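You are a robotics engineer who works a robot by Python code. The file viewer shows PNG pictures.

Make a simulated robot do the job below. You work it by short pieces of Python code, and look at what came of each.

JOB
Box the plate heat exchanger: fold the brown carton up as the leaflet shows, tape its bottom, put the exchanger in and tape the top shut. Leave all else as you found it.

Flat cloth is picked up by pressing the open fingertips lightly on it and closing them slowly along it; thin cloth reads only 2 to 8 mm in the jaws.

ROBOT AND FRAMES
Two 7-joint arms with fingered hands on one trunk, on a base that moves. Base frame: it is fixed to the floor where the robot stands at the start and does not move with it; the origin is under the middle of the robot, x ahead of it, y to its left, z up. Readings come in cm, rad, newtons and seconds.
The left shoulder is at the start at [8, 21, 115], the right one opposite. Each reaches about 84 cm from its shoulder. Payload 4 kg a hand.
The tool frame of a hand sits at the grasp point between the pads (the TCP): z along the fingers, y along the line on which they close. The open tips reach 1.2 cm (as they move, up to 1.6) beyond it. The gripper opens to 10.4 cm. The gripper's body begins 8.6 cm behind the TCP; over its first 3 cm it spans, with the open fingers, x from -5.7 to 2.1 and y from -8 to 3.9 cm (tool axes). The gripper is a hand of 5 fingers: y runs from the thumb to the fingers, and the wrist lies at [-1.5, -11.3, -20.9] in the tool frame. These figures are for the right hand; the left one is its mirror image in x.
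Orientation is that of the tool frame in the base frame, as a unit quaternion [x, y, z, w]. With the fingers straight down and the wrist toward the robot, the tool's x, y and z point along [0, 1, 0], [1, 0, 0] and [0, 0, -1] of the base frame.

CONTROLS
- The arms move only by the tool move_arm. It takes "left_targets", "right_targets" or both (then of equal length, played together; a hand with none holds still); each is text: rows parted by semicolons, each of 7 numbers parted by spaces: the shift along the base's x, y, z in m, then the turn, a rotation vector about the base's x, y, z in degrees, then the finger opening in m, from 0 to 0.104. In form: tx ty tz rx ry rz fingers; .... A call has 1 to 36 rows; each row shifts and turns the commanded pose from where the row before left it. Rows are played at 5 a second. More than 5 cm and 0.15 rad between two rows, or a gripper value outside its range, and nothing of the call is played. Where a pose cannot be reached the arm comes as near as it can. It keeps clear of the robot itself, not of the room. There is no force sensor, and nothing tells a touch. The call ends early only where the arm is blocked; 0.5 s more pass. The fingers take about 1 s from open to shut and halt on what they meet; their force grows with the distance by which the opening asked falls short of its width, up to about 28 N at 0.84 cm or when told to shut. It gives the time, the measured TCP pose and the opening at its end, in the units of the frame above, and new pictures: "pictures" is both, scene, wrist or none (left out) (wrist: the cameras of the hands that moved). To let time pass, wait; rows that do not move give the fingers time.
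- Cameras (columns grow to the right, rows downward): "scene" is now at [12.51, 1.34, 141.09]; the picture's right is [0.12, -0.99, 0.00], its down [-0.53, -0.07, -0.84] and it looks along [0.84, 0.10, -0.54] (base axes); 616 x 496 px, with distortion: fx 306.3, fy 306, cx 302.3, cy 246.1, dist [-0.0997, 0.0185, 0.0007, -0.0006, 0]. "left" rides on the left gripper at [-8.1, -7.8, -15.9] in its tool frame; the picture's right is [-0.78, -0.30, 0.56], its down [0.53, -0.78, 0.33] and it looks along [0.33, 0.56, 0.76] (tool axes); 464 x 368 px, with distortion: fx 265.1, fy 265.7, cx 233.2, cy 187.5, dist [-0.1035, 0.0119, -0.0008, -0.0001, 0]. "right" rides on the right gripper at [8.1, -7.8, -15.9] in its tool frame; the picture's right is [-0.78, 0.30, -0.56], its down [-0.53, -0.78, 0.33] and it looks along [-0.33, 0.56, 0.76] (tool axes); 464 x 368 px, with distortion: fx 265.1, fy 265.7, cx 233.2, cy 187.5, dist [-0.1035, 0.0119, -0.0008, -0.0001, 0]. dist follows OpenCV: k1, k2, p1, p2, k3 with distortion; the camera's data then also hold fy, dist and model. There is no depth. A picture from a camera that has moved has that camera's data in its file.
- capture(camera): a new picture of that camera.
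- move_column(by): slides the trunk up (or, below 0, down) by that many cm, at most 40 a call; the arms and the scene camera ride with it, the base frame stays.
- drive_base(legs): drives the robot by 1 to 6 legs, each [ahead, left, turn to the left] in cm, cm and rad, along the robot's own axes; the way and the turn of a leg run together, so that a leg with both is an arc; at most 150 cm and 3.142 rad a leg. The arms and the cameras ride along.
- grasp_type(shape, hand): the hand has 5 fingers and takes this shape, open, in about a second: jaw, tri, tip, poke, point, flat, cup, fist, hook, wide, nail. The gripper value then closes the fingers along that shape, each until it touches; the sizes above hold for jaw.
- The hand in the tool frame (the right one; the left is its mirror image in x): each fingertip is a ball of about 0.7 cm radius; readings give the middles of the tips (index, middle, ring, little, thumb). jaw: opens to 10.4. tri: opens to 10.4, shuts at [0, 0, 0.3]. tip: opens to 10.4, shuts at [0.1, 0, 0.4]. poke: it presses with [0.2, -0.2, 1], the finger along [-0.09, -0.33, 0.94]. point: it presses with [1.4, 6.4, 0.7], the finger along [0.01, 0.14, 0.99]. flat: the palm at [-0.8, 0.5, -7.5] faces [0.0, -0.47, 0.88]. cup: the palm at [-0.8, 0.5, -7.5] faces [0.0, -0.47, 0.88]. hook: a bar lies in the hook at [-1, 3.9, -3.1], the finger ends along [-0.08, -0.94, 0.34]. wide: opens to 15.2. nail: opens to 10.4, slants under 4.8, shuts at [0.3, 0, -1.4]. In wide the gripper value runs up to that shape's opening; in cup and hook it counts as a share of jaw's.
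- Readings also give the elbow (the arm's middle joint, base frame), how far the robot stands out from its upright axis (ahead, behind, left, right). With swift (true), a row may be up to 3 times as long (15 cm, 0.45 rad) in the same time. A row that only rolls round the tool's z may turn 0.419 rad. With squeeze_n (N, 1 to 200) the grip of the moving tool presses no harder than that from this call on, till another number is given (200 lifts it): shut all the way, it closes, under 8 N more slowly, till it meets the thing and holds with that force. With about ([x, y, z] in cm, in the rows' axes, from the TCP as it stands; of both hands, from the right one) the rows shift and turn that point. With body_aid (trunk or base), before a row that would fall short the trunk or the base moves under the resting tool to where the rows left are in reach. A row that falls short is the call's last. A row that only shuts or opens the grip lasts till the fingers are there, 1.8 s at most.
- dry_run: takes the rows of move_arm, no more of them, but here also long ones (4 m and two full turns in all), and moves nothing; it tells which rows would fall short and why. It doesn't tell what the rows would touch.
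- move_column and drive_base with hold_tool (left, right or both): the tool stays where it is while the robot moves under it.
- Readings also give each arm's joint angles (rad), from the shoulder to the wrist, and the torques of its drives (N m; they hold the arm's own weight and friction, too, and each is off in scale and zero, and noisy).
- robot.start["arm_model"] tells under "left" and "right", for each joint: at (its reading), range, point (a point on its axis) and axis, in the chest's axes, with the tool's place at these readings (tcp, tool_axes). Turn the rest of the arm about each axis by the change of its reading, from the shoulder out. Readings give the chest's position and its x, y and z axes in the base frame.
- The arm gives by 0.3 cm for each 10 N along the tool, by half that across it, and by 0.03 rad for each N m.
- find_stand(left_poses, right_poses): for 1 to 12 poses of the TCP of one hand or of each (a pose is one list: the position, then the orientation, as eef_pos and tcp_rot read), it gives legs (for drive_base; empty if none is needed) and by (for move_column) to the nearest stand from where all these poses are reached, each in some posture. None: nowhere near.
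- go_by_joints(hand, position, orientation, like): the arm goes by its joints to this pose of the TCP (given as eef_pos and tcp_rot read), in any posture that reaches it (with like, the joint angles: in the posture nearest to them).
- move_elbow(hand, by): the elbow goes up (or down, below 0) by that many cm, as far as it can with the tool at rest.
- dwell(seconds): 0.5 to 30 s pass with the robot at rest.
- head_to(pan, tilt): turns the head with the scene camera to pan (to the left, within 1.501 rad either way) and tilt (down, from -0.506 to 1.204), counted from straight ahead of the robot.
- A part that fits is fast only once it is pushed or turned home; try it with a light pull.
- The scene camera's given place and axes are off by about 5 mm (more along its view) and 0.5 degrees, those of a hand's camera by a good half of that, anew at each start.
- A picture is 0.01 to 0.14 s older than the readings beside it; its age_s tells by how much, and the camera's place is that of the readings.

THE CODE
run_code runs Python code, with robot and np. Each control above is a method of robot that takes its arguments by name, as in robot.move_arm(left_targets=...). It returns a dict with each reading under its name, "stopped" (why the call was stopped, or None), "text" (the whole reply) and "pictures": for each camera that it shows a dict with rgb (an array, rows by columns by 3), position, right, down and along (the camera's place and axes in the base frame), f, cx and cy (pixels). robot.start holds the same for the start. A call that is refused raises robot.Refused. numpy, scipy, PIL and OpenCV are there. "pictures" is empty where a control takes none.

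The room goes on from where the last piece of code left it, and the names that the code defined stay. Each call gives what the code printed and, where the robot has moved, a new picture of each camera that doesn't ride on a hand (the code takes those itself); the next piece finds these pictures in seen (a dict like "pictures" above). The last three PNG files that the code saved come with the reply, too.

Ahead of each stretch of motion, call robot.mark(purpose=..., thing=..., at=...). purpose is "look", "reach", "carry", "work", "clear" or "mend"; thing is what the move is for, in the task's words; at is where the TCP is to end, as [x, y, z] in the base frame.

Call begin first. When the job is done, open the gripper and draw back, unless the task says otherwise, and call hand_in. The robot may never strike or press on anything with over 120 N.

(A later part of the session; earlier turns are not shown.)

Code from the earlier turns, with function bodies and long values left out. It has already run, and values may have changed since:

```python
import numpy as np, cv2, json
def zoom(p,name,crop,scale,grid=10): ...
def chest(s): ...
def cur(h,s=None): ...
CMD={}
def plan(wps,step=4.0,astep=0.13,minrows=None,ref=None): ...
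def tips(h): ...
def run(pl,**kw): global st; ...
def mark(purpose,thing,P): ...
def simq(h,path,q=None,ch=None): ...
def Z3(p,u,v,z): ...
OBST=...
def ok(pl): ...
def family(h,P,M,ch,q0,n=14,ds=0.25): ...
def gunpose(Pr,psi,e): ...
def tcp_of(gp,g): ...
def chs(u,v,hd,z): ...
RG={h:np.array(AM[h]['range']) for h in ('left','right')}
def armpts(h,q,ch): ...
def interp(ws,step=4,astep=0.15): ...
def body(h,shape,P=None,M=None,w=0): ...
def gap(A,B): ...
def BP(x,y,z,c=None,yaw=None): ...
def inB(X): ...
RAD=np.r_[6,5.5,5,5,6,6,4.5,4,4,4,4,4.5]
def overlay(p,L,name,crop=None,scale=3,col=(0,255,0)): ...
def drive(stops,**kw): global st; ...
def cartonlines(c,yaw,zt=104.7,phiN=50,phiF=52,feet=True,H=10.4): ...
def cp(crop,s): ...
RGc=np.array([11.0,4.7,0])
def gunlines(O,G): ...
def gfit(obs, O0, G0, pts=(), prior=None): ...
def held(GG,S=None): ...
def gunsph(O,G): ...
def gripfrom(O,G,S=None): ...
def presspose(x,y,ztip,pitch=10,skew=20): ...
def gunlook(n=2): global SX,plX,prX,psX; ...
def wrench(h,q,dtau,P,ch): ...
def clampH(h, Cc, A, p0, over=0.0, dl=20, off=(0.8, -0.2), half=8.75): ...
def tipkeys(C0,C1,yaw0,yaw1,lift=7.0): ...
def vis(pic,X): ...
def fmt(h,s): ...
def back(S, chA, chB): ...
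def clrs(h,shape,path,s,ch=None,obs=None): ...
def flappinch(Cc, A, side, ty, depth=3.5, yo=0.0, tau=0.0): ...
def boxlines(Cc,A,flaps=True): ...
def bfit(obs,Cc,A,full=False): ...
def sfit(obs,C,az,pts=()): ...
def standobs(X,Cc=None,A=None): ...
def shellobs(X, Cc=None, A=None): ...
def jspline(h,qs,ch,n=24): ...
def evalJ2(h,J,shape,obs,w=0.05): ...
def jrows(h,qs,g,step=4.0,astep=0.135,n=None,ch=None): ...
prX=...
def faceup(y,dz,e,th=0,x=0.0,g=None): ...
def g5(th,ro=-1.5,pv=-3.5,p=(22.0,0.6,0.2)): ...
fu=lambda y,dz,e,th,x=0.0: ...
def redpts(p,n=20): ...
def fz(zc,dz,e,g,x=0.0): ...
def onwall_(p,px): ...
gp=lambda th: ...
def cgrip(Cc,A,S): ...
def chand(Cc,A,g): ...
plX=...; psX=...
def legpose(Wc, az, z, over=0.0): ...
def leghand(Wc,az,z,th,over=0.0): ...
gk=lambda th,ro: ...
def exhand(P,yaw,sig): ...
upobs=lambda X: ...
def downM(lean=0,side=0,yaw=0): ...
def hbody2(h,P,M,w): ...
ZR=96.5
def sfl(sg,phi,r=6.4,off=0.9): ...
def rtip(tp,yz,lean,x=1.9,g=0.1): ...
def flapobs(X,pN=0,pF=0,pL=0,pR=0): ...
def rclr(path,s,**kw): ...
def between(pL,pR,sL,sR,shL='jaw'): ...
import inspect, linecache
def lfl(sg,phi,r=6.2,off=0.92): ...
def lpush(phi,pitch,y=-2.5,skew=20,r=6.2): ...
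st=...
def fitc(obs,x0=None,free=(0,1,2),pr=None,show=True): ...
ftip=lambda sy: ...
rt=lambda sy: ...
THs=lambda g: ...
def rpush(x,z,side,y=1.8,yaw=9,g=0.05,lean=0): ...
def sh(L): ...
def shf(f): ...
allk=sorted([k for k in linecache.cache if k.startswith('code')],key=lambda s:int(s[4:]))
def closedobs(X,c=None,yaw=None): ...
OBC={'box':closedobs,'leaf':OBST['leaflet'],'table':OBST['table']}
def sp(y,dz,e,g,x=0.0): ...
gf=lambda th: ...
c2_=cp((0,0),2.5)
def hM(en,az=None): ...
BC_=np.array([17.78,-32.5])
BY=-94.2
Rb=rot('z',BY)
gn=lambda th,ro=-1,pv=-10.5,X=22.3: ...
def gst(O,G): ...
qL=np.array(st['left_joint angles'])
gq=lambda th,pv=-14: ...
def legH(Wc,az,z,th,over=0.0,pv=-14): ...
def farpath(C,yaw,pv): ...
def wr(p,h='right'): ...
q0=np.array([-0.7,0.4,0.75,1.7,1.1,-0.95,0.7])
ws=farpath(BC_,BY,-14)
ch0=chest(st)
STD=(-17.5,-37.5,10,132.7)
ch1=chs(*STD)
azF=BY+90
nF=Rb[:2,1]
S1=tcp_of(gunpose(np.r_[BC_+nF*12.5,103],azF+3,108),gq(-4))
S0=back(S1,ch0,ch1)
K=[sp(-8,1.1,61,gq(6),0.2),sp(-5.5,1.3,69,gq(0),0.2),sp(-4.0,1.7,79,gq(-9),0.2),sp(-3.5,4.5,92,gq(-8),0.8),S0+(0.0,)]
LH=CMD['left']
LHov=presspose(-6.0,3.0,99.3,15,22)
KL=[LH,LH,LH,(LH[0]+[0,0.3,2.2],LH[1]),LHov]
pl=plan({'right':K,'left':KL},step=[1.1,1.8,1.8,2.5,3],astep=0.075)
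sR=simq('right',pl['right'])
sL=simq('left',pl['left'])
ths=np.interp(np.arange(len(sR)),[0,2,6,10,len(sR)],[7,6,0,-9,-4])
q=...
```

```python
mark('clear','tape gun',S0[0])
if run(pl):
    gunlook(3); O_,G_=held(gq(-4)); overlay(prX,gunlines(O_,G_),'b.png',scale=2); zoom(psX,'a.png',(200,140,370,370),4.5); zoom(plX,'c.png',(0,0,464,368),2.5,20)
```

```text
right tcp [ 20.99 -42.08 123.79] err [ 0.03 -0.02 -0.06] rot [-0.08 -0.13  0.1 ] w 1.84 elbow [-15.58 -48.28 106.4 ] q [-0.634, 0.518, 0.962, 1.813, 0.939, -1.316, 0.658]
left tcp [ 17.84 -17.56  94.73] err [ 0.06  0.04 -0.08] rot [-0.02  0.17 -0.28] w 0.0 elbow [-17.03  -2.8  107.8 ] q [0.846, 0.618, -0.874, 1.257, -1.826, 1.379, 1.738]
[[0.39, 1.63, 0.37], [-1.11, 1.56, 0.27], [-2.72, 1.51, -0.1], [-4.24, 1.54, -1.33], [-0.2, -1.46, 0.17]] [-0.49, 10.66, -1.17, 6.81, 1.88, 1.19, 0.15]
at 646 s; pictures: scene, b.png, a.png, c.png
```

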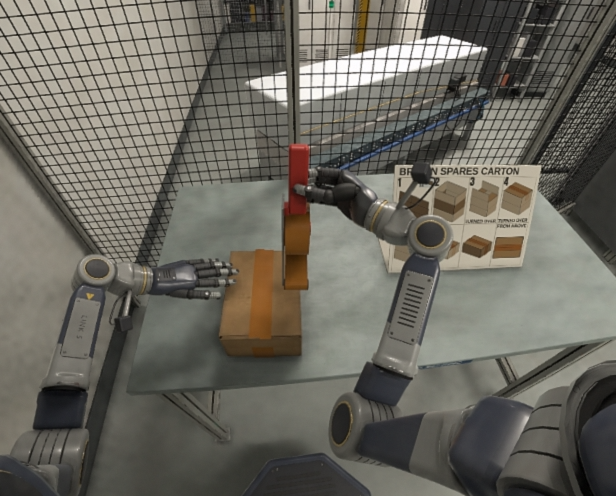

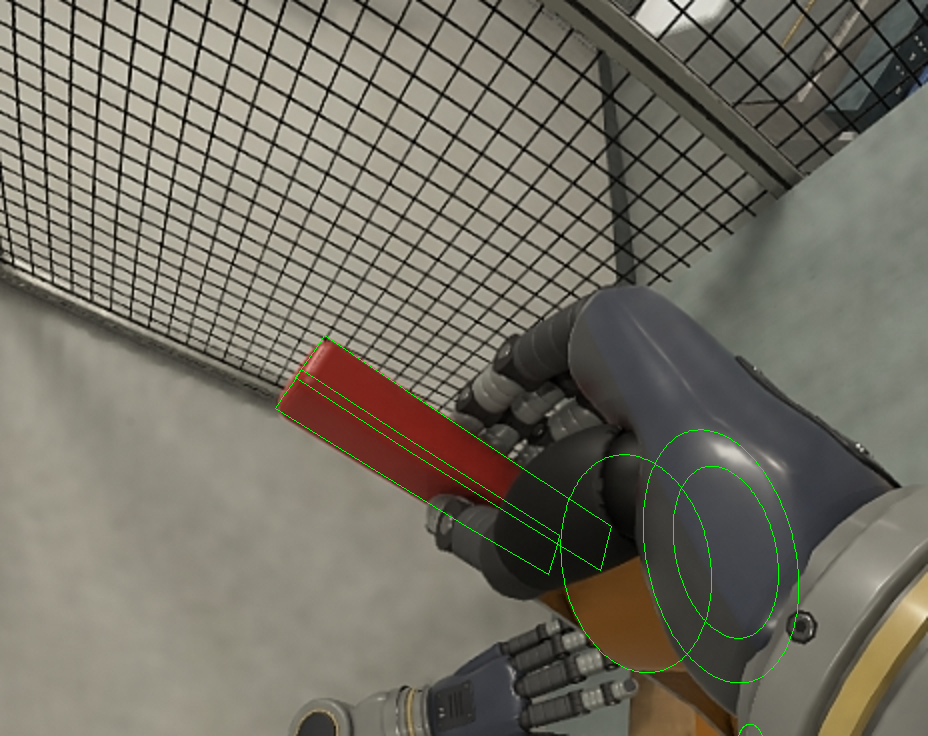

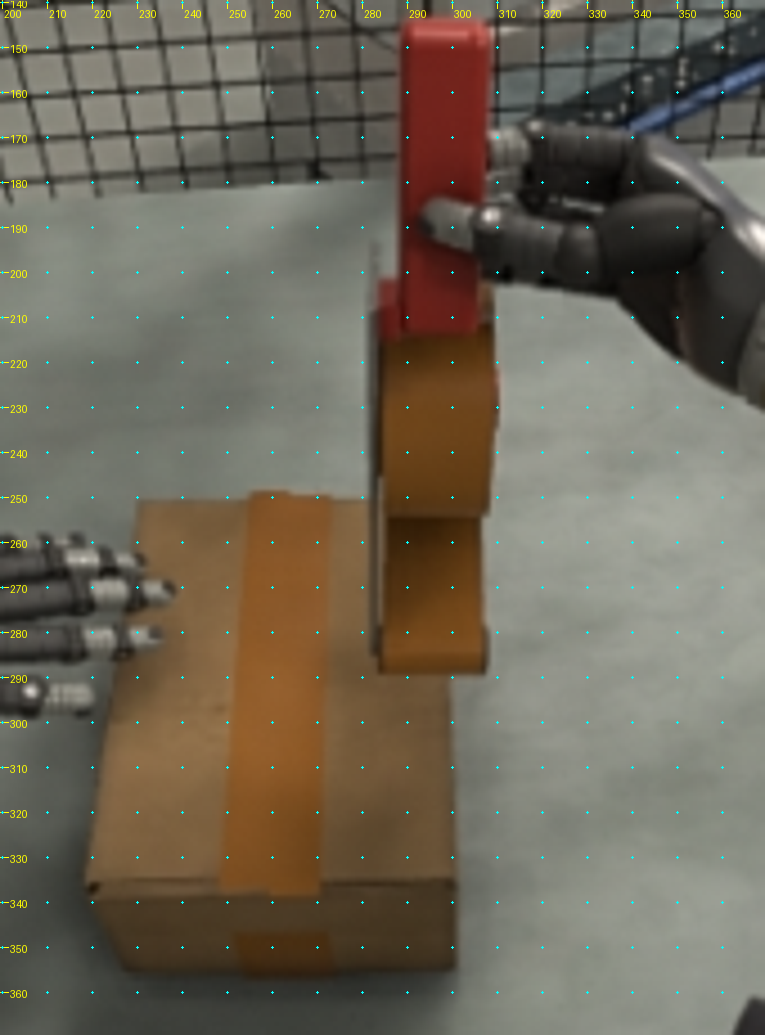

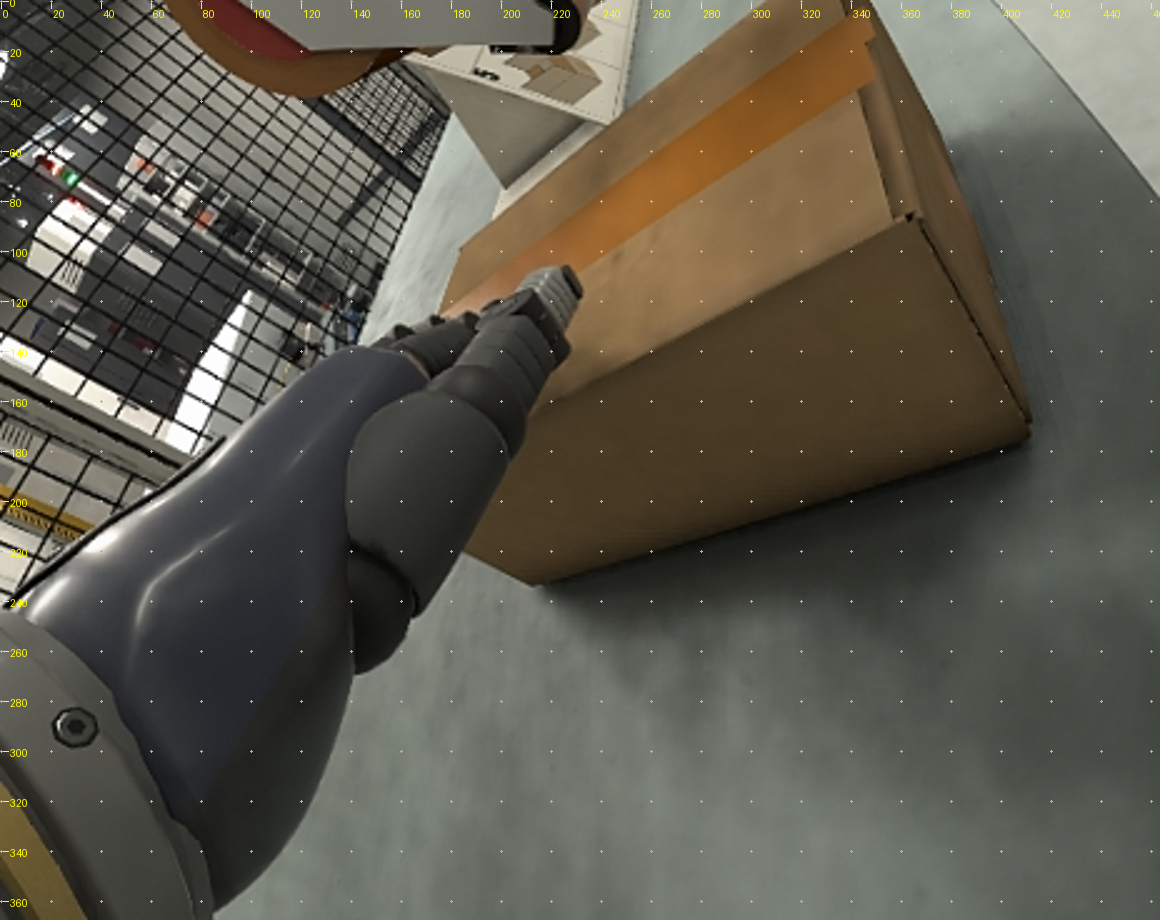

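```python
qR=np.array(st['right_joint angles']); S0=cur('right'); out=[]
for t in np.linspace(0,1,6):
    c_=chs(*(np.array([-33.7,-37,1,132.7])*(1-t)+np.array(STD)*t)); S=back(S0,c_,ch0)
    B=np.r_[body('right','jaw',*S,0.02),np.c_[armpts('right',qR,c_),RAD],gunsph(*held(gq(-4),S))]
    out.append([round(float((f(B[:,:3])-B[:,3]).min()),1) for f in (closedobs,OBST['leaflet'],OBST['table'])]+[round(gap(B,body('left','flat')),1)])
print(out)
if np.min(out)>2.5:
    mark('carry','tape gun',S1[0]); drive([STD[:3]],hold_tool='left')
    gunlook(3); O_,G_=held(gq(-4)); overlay(prX,gunlines(O_,G_),'b.png',scale=2); overlay(psX,gunlines(O_,G_)+cartonlines(BC_,BY,96.5,90,90,False),'a.png',scale=2); zoom(plX,'c.png',(0,0,464,368),2.5,20)
```

```text
[[4.5, 26.4, 15.3, 11.6], [4.5, 25.5, 15.3, 9.7], [4.5, 24.3, 15.3, 8.0], [4.5, 22.2, 14.7, 7.3], [4.5, 20.0, 14.1, 7.7], [4.5, 18.1, 14.1, 8.5]]
legs [[16.13, -2.01, 0.16]] stopped None chest [-17.52 -37.39 132.72] hd 9.84
left tcp [ 17.88 -17.61  94.72] err [0. 0. 0.] rot [0. 0. 0.] w 0.0 elbow [-14.47 -11.49 103.1 ] q [1.173, 0.161, -0.983, 1.737, -2.103, 1.696, 1.667]
right tcp [ 37.36 -34.1  123.84] err [0. 0. 0.] rot [0. 0. 0.] w 1.84 elbow [  2.32 -45.79 106.39] q [-0.63, 0.52, 0.96, 1.812, 0.937, -1.319, 0.658]
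[[0.39, 1.63, 0.37], [-1.11, 1.56, 0.27], [-2.72, 1.51, -0.1], [-4.28, 1.5, -1.21], [0.09, -1.51, 0.16]] [-0.39, 11.07, -1.2, 6.23, 1.82, 1.18, 0.13]
at 649 s; pictures: scene, b.png, a.png, c.png
```

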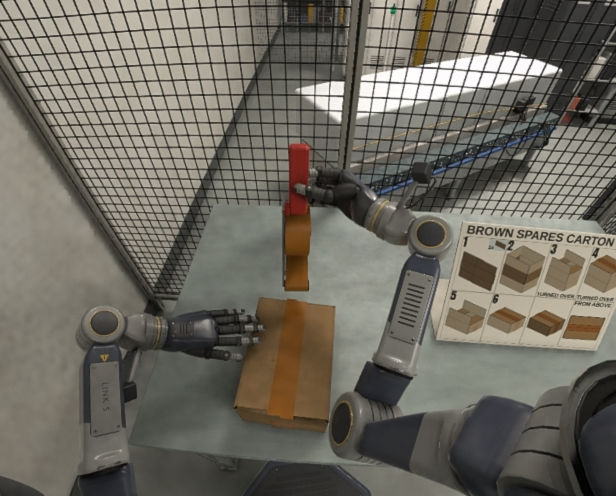

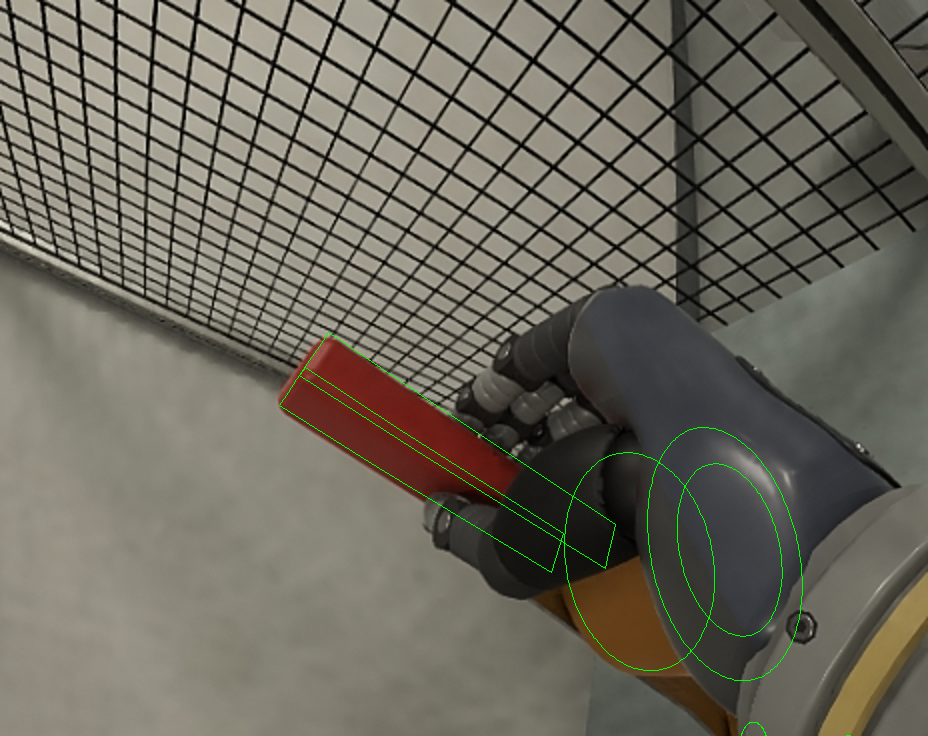

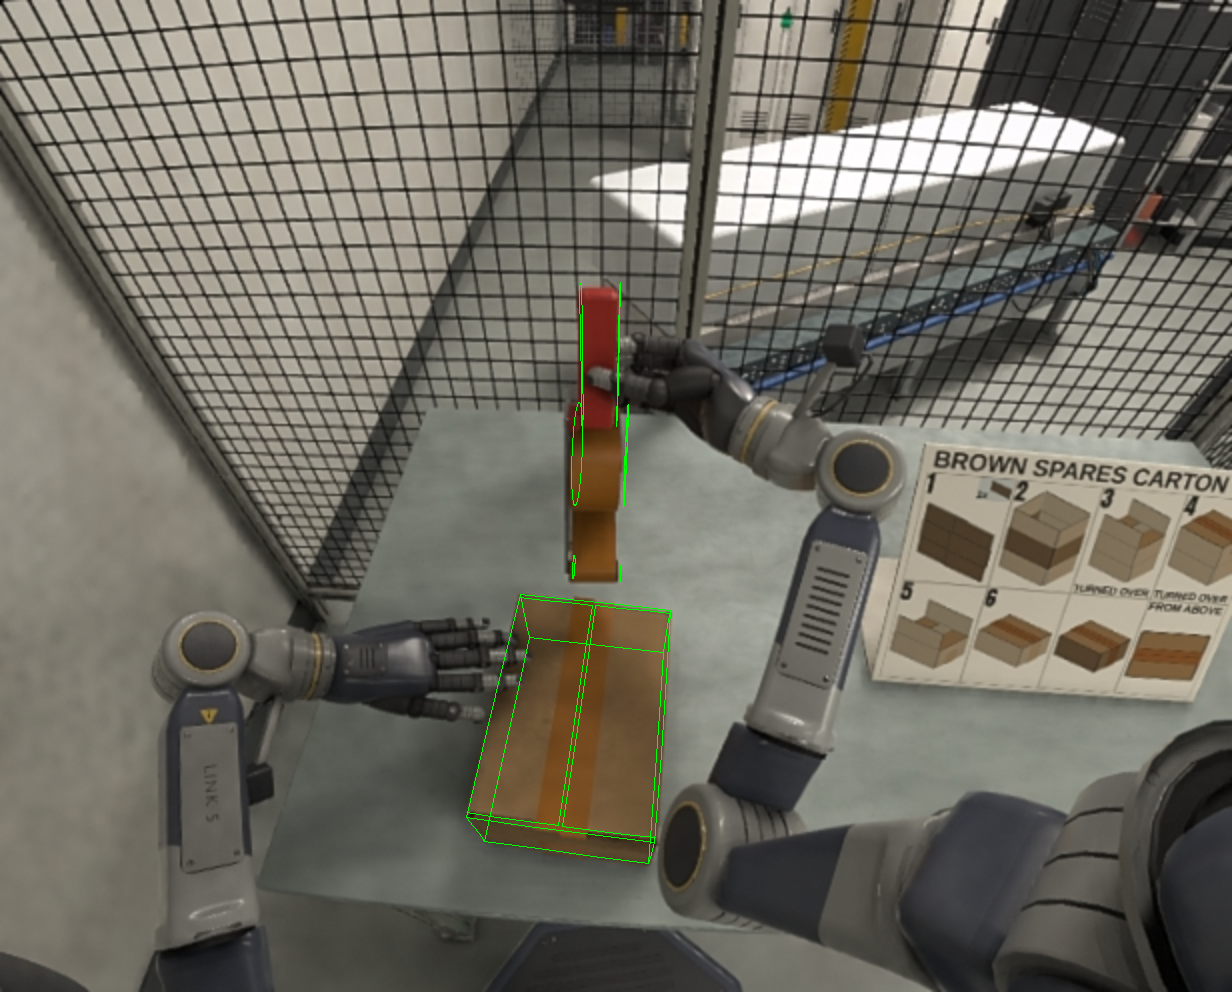

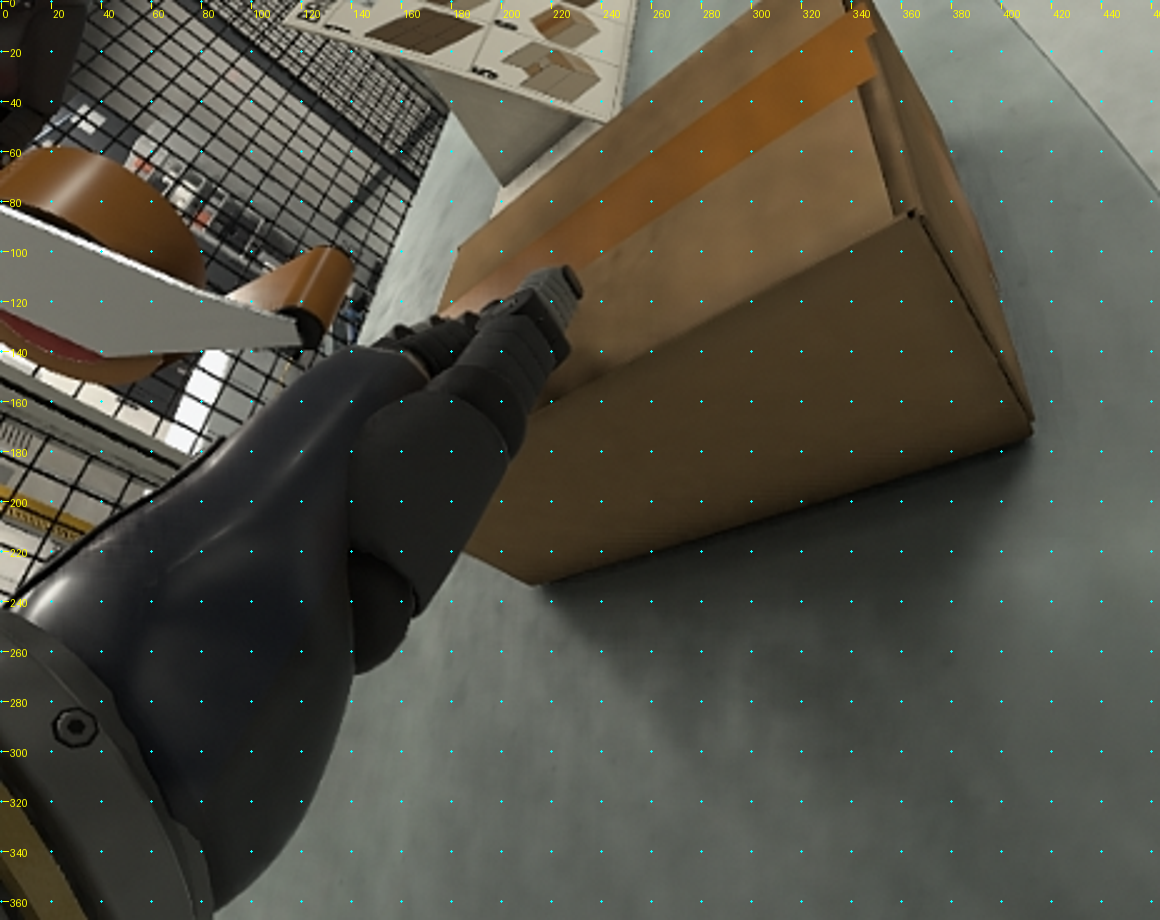

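```python
ob=[(prX,'handle',redpts(prX)),(psX,'handle',[(291.5,144.6),(299,144),(306.5,144.5),(289,150),(288.8,195),(308,150),(307,178)]),
    (psX,'roller',[(285,289.7),(296,289.8),(307.5,289.8)]),(psX,'roll',[(286,254.5),(296,254.8),(307,254.7)]),
    (plX,'rend',[c2_(*x) for x in ((300,307),(319,320),(320,337),(308,347))]),(plX,'roller',[c2_(*x) for x in ((325,246),(345,252),(353,270))]),
    (plX,'roll',[c2_(*x) for x in ((60,147),(130,168),(185,220),(205,275),(110,385),(40,368))])]
Oh,Gh=gfit(ob,*held(gq(-4)),prior=0.05); g_=gripfrom(Oh,Gh); gst(Oh,Gh); print(((tips('right')-Oh)@Gh).round(2).tolist())
ob=[(plX,413,170,(-8.7,-12.1,86.2)),(plX,365,85,(-8.6,-12,ZR)),(plX,213,233,(-8.7,12.1,86.2)),(plX,184,99,(8.7,12.0,ZR)),
    (psX,259.5,298,(-8.7,12.1,ZR)),(psX,234.5,408,(-8.7,-12.1,ZR)),(psX,335,306,(8.7,12.1,ZR)),(psX,328,421,(8.7,-12.1,ZR))]
xf=fitc(ob); print(BC_,BY); zoom(psX,'a.png',(225,280,350,440),6)
```

```text
O [ 29.99 -33.25 103.  ] X [ 0.31 -0.02  0.95] Y [ 0.95  0.06 -0.31] rms 2.07 max 5.6
grip [22.11  0.54 -0.5 ] rot vs nominal [ -4.6 -14.9  -3.6]
roller in box [ -0.14  12.23 103.  ] Z in box [-0.99 -0.12  0.04] e 108.0
[[22.84, 2.07, -0.21], [21.35, 2.3, -0.24], [19.75, 2.56, -0.53], [18.16, 2.84, -1.57], [21.91, -0.95, -0.29]]
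fit [ 17.79 -32.57 -94.1 ] res [[0.22, 0.05], [-0.04, -0.31], [-0.07, -0.11], [-0.54, -0.25], [-0.03, -0.32], [-0.37, 0.09], [0.07, -0.4], [-0.0, 0.01]]
[ 17.78 -32.5 ] -94.2
at 649 s; pictures: a.png
```

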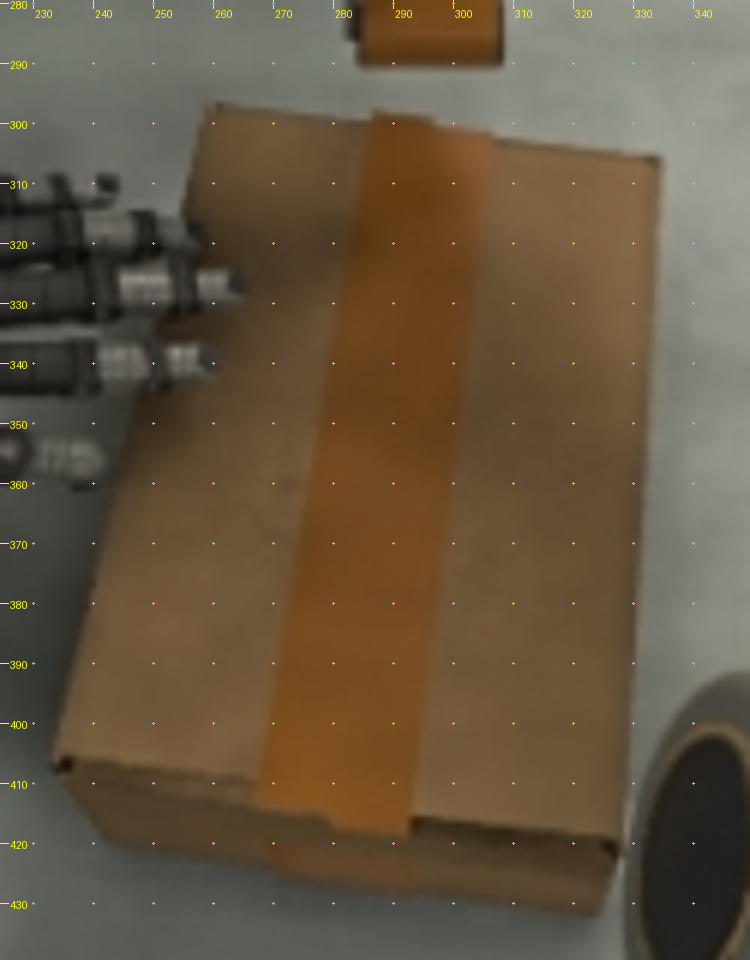

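```python
gq=lambda th,pv=-15,ro=-3: g5(th,ro,pv,(22.15,0.55,-0.35))
def legH(Wc,az,z,th,over=0.0,up=0.0,g=None):
    P,M=tcp_of(legpose(Wc,az,z,over)[0],g or gq(th)); return P+[0,0,up],M,0.0
azF=BY+90; nF=Rb[:2,1]; WF=BC_+nF*12.15
K=[tcp_of(gunpose(np.r_[WF+nF*4.2,100.5],azF,122),gq(-1))+(0.0,),tcp_of(gunpose(np.r_[WF+nF*4.2,95],azF,145),gq(2))+(0.0,),legH(WF,azF,91.4,3,-2.0,0.5)]
LP=presspose(-2.5,3.0,96.1,14,22)
KL=[presspose(-3.5,3.0,98.8,15,22),presspose(-2.5,3.0,97.6,14,22),LP]
pl=plan({'right':K,'left':KL},step=[3,3,2],astep=0.085); sR=simq('right',pl['right']); sL=simq('left',pl['left']); n=len(sR); print(n,fmt('right',sR),sR[-1][0].round(2),fmt('left',sL))
ths=np.interp(np.arange(n),[0,n],[-3,3])
Gs=[gunsph(*held(gq(t),p[:2])) for p,t in zip(pl['right'],ths)]
for f in (closedobs,OBST['table']): print([round(float((f(g[:,:3])-g[:,3]).min()),1) for g in Gs])
o=clrs('right','jaw',pl['right'],sR,obs=OBC); print(np.round(o['box'],1),np.round(o['table'],1))
K2=[legH(WF,azF,91.4,0,0.8),legH(WF,azF,93.5,-6,0.8),legH(WF,azF,95.4,-12,0.8)]
s2=simq('right',K2,sR[-1][0]); print(fmt('right',s2),s2[-1][0].round(2)); clrs('right','jaw',K2,s2,obs=OBC)
pl2=plan({'right':K+K2},step=3,astep=0.1); print(ok(pl2),ok(pl))
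```

```text
14 e0.0 m[1.3, 1.2, 1.6, 0.6, 2.0, 0.7, 2.0] [-0.12  0.93  0.87  0.61  0.36 -1.23  0.97] e0.0 m[0.7, 1.2, 1.6, 0.8, 0.7, 0.3, 1.3]
[4.3, 4.3, 4.3, 4.2, 3.9, 3.5, 3.3, 3.2, 3.0, 2.7, 2.6, 2.4, 2.2, 1.9]
[14.7, 14.2, 13.5, 12.9, 12.1, 11.2, 10.1, 9.0, 7.3, 5.9, 4.4, 3.0, 1.6, 0.3]
right {'box': (5.4, 0), 'leaf': (9.0, 12), 'table': (7.7, 13), 'gun': (289.6, 5)}
[ 5.4  5.9  6.5  6.9  7.5  8.   8.6  9.1  9.6 10.2 10.7 11.2 11.9 12.5] [15.1 15.9 16.6 17.2 17.7 18.2 18.7 18.6 16.5 14.6 12.8 11.   9.3  7.7]
e0.0 m[1.6, 1.2, 1.7, 0.4, 2.4, 0.7, 2.1] [-0.05  0.92  0.89  0.46  0.37 -1.2   0.94]
right {'box': (9.8, 0), 'leaf': (8.7, 1), 'table': (3.9, 2), 'gun': (293.9, 0)}
dry [15] every row is in reach
right fingertips at the last pose, as now bent (base frame): [[112.4, 22.6, 94.8], [111.0, 22.2, 94.2], [109.7, 21.4, 93.6], [108.5, 20.0, 93.0], [110.9, 22.0, 97.5]]
dry [14, 14] every row is in reach
left fingertips at the last pose, as now bent (base frame): [[78.0, 15.0, 95.8], [80.5, 15.4, 96.1], [81.5, 17.4, 96.6], [81.7, 20.8, 97.0], [72.9, 16.5, 97.1]]
right fingertips at the last pose, as now bent (base frame): [[113.8, 23.0, 98.8], [112.5, 22.5, 98.0], [111.1, 21.8, 97.4], [110.0, 20.4, 96.6], [112.0, 22.3, 101.3]]
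True True
at 649 s; pictures: scene
```

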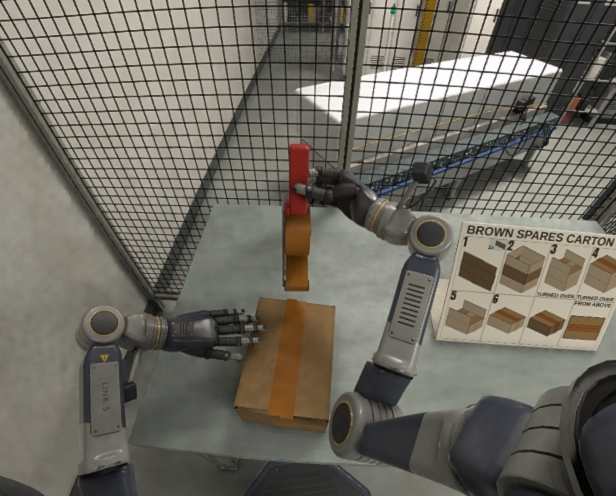

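```python
mark('carry','tape gun',K[-1][0])
if run(pl):
    gunlook(3); O_,G_=held(gq(3)); overlay(prX,gunlines(O_,G_),'b.png',scale=2); overlay(psX,gunlines(O_,G_),'a.png',(230,190,400,350),6); overlay(plX,gunlines(O_,G_),'c.png',scale=2)
    print([inB(t).round(2).tolist() for t in tips('left')],st['left_joint torques'])
```

```text
right tcp [ 53.63 -35.51  99.98] err [-0.08 -0.02  0.06] rot [ 0.07 -0.31  0.13] w 1.76 elbow [ 15.03 -48.92 113.33] q [-0.117, 0.908, 0.845, 0.637, 0.4, -1.232, 0.974]
left tcp [ 17.57 -21.26  91.6 ] err [ 0.05 -0.08  0.15] rot [-1.15 -0.38 -0.04] w 9.59 elbow [-15.16 -15.77 102.83] q [1.173, 0.014, -0.979, 1.696, -2.192, 1.644, 1.564]
[[0.67, 1.49, 0.33], [-1.11, 1.56, 0.27], [-2.63, 1.69, -0.1], [-4.25, 1.74, -1.29], [-0.11, -1.51, 0.19]] [-1.27, 17.44, -0.28, 6.23, 1.66, -0.24, 0.33]
[[-2.61, 0.48, 97.03], [-2.37, 3.1, 96.96], [-4.08, 4.73, 97.06], [-7.33, 5.89, 97.24], [-5.72, -3.81, 97.34]] [-0.69, 1.95, -1.49, 4.81, -0.42, 0.23, -0.08]
at 653 s; pictures: scene, b.png, a.png, c.png
```

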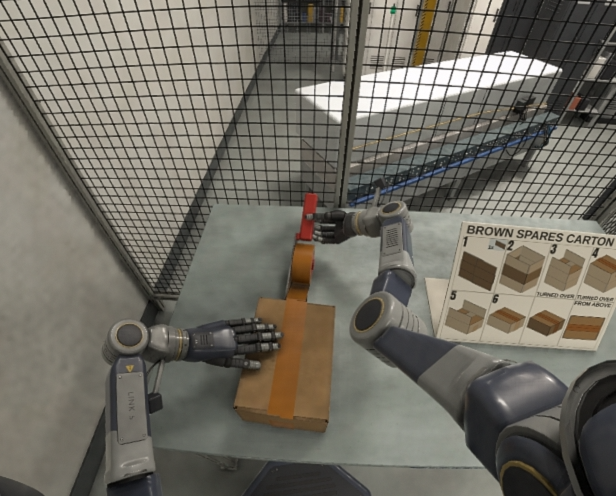

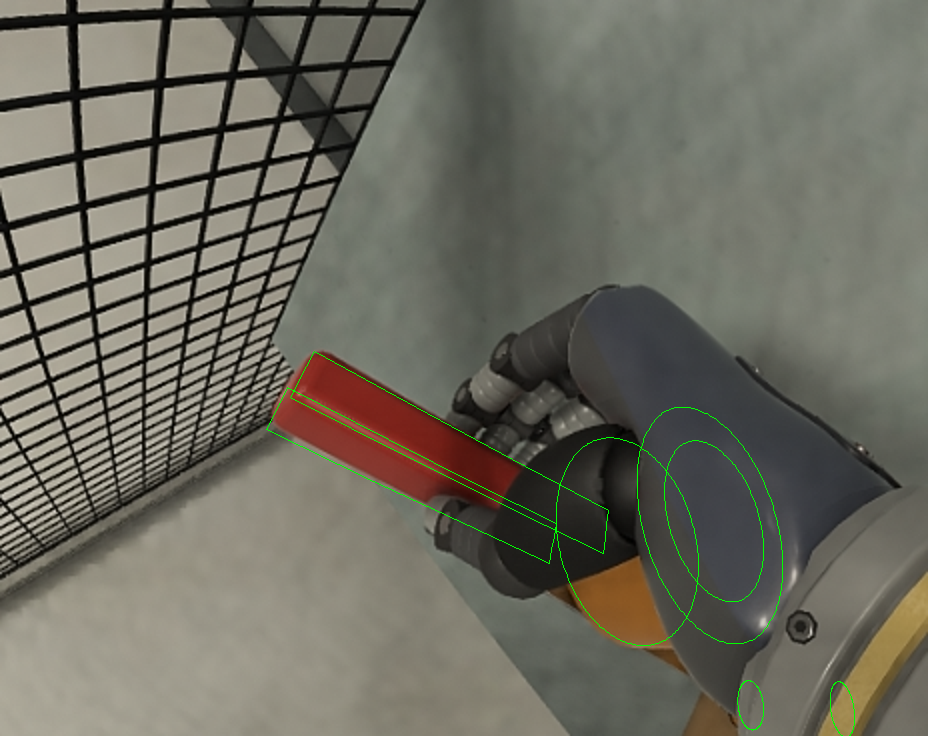

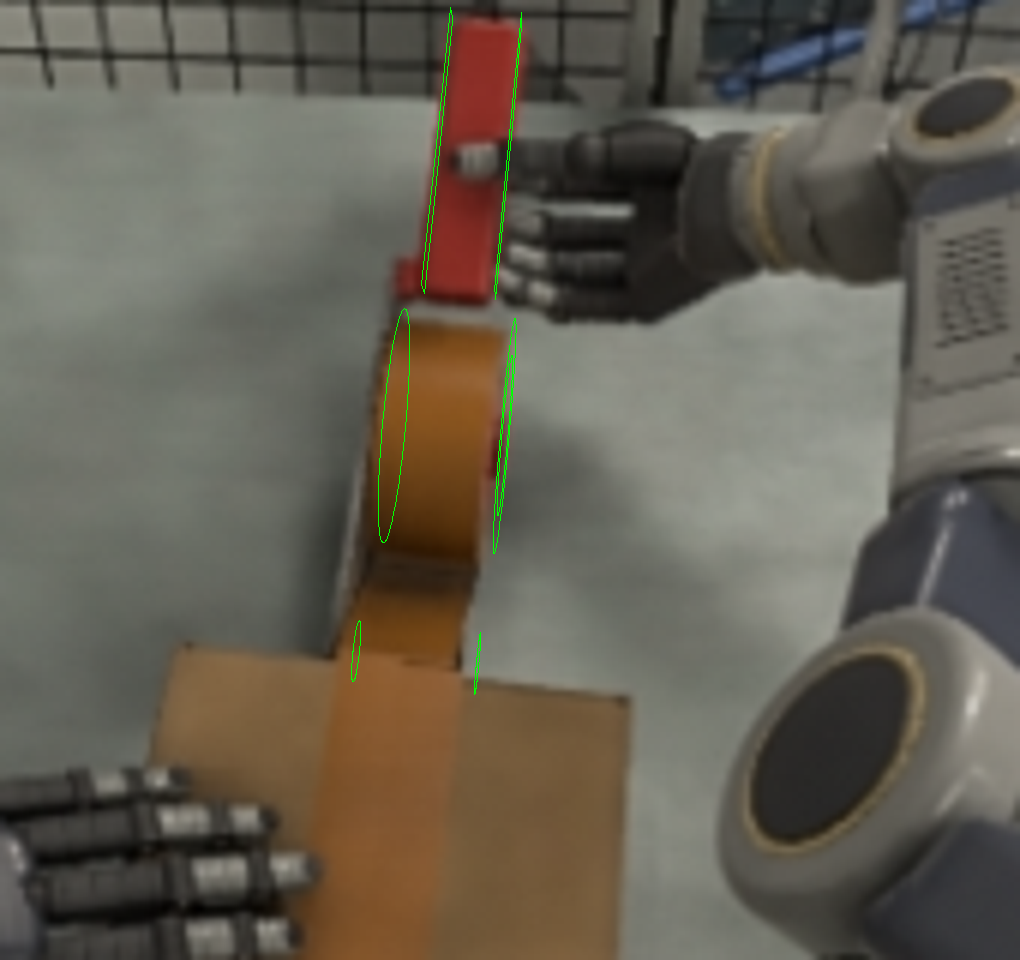

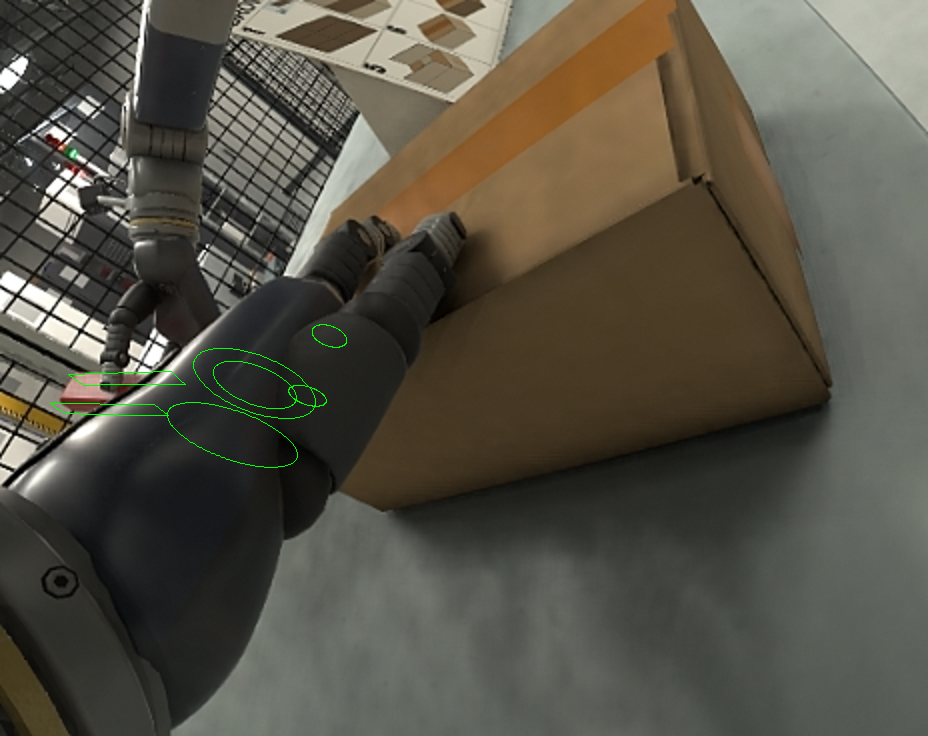

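```python
a6=cp((230,190),6)
ob=[(prX,'handle',redpts(prX)),(psX,'handle',[a6(*x) for x in ((460,18),(492,20),(524,25),(448,60),(424,245),(527,60),(493,285),(460,300))]),
    (psX,'roll',[a6(*x) for x in ((405,320),(450,323),(498,328),(490,420),(476,540),(375,440),(380,552),(425,558),(470,563))]),(psX,'roller',[a6(*x) for x in ((463,640),(460,665))]),
    (prX,'roll',[(297,311),(308,320),(322,324)]),(plX,'handle',[(34,187.5),(30.5,200),(34,205.5),(50,186.5)])]
Oh,Gh=gfit(ob,*held(gq(3)),prior=0.05); g_=gripfrom(Oh,Gh); gst(Oh,Gh); print('roll centre',inB(Oh+Gh@RGc).round(2)); print(((tips('right')-Oh)@Gh).round(2).tolist())
gst(*held(gq(3))); overlay(psX,gunlines(Oh,Gh),'a.png',(230,190,400,350),6); overlay(prX,gunlines(Oh,Gh),'b.png',(120,160,420,368),3.5)
tR0=np.array(st['right_joint torques']); tL0=np.array(st['left_joint torques'])
```

```text
O [ 33.04 -33.    92.1 ] X [ 0.92 -0.1   0.38] Y [ 0.37 -0.06 -0.93] rms 1.04 max 3.6
grip [22.18  0.51 -0.35] rot vs nominal [ -1.  -16.7   1.8]
roller in box [-0.62 15.26 92.1 ] Z in box [-1.    0.04 -0.02] e 157.9
roll centre [-0.14 27.21 91.89]
[[23.0, 1.92, -0.01], [21.23, 2.17, -0.03], [19.72, 2.46, -0.36], [18.09, 2.69, -1.51], [21.92, -0.98, -0.18]]
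roller in box [ 0.06 15.36 91.85] Z in box [-1. -0.  0.] e 157.0
at 653 s; pictures: a.png, b.png
```

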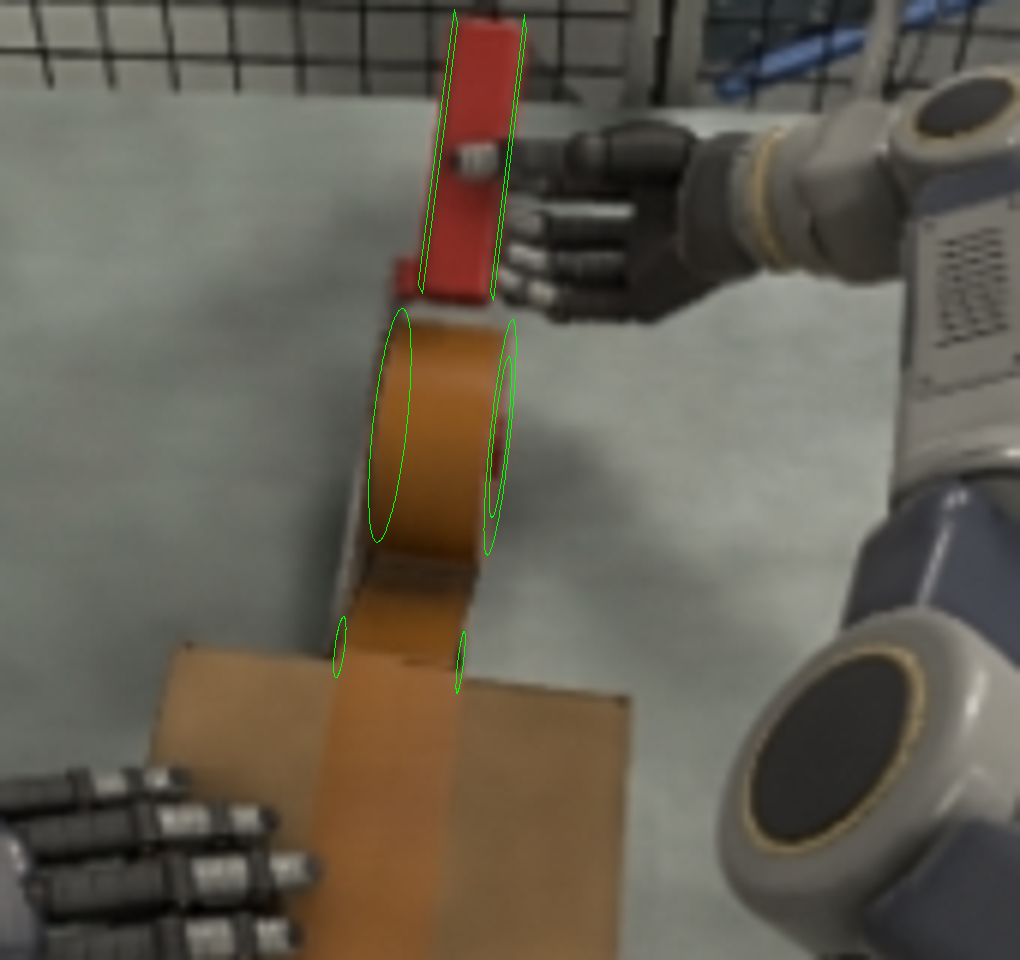

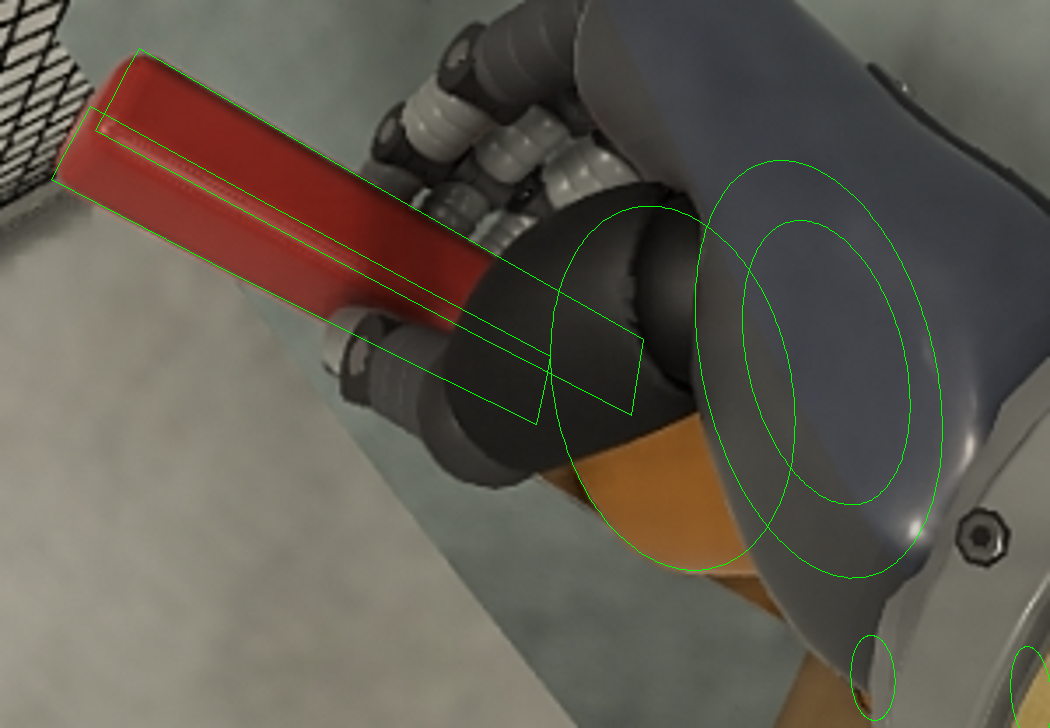

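```python
gq=lambda th,pv=-16.3,ro=-1.5: g5(th,ro,pv,(22.18,0.52,-0.35))
WF=BP(0.15,12.15,0)[:2]
K=[legH(WF,azF,91.4,0,-0.6,0.1),legH(WF,azF,91.4,-1,0.7)]
pl=plan({'right':K},step=[0.8,0.4],astep=0.05)
mark('work','tape on the far wall',K[-1][0])
if ok(pl) and run(pl):
    gunlook(3); O_,G_=held(gq(-1)); gst(O_,G_); overlay(prX,gunlines(O_,G_),'b.png',(120,160,420,368),3.5); overlay(psX,gunlines(O_,G_)+cartonlines(BC_,BY,96.5,90,90,False)[:1],'a.png',(220,190,400,440),4); overlay(plX,cartonlines(BC_,BY,96.5,90,90,False),'c.png',scale=2)
    print([inB(t).round(2).tolist() for t in tips('left')],st['left_joint torques'])
    print('force',Rb.T@wrench('right',np.array(st['right_joint angles']),np.array(st['right_joint torques'])-tR0,O_,chest(st)))
```

```text
dry [6] every row is in reach
right fingertips at the last pose, as now bent (base frame): [[111.4, 22.0, 98.5], [110.0, 21.7, 97.6], [108.9, 21.0, 96.7], [107.8, 19.6, 95.8], [109.4, 21.3, 100.7]]
right tcp [ 51.43 -35.65 100.03] err [ 0.41 -0.21  0.57] rot [ 0.25 -0.65 -0.68] w 1.8 elbow [ 13.03 -47.6  111.76] q [-0.192, 0.831, 0.911, 0.784, 0.457, -1.288, 0.894]
[[0.77, 1.55, 0.32], [-1.11, 1.56, 0.27], [-2.71, 1.6, -0.07], [-4.25, 1.74, -1.29], [0.21, -1.52, 0.19]] [-2.58, 7.78, -0.94, 1.86, -0.55, -2.15, -0.01]
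roller in box [ 0.04 13.22 91.74] Z in box [-1.    0.01  0.01] e 156.7
[[-2.45, 0.38, 96.86], [-2.36, 2.88, 96.97], [-4.03, 4.68, 97.28], [-7.16, 5.7, 97.84], [-5.68, -3.95, 97.66]] [-0.61, 3.63, -1.45, 3.2, -1.28, -0.05, -0.07]
force [  2.46 -12.2   -9.43]
at 654 s; pictures: scene, b.png, a.png, c.png
```

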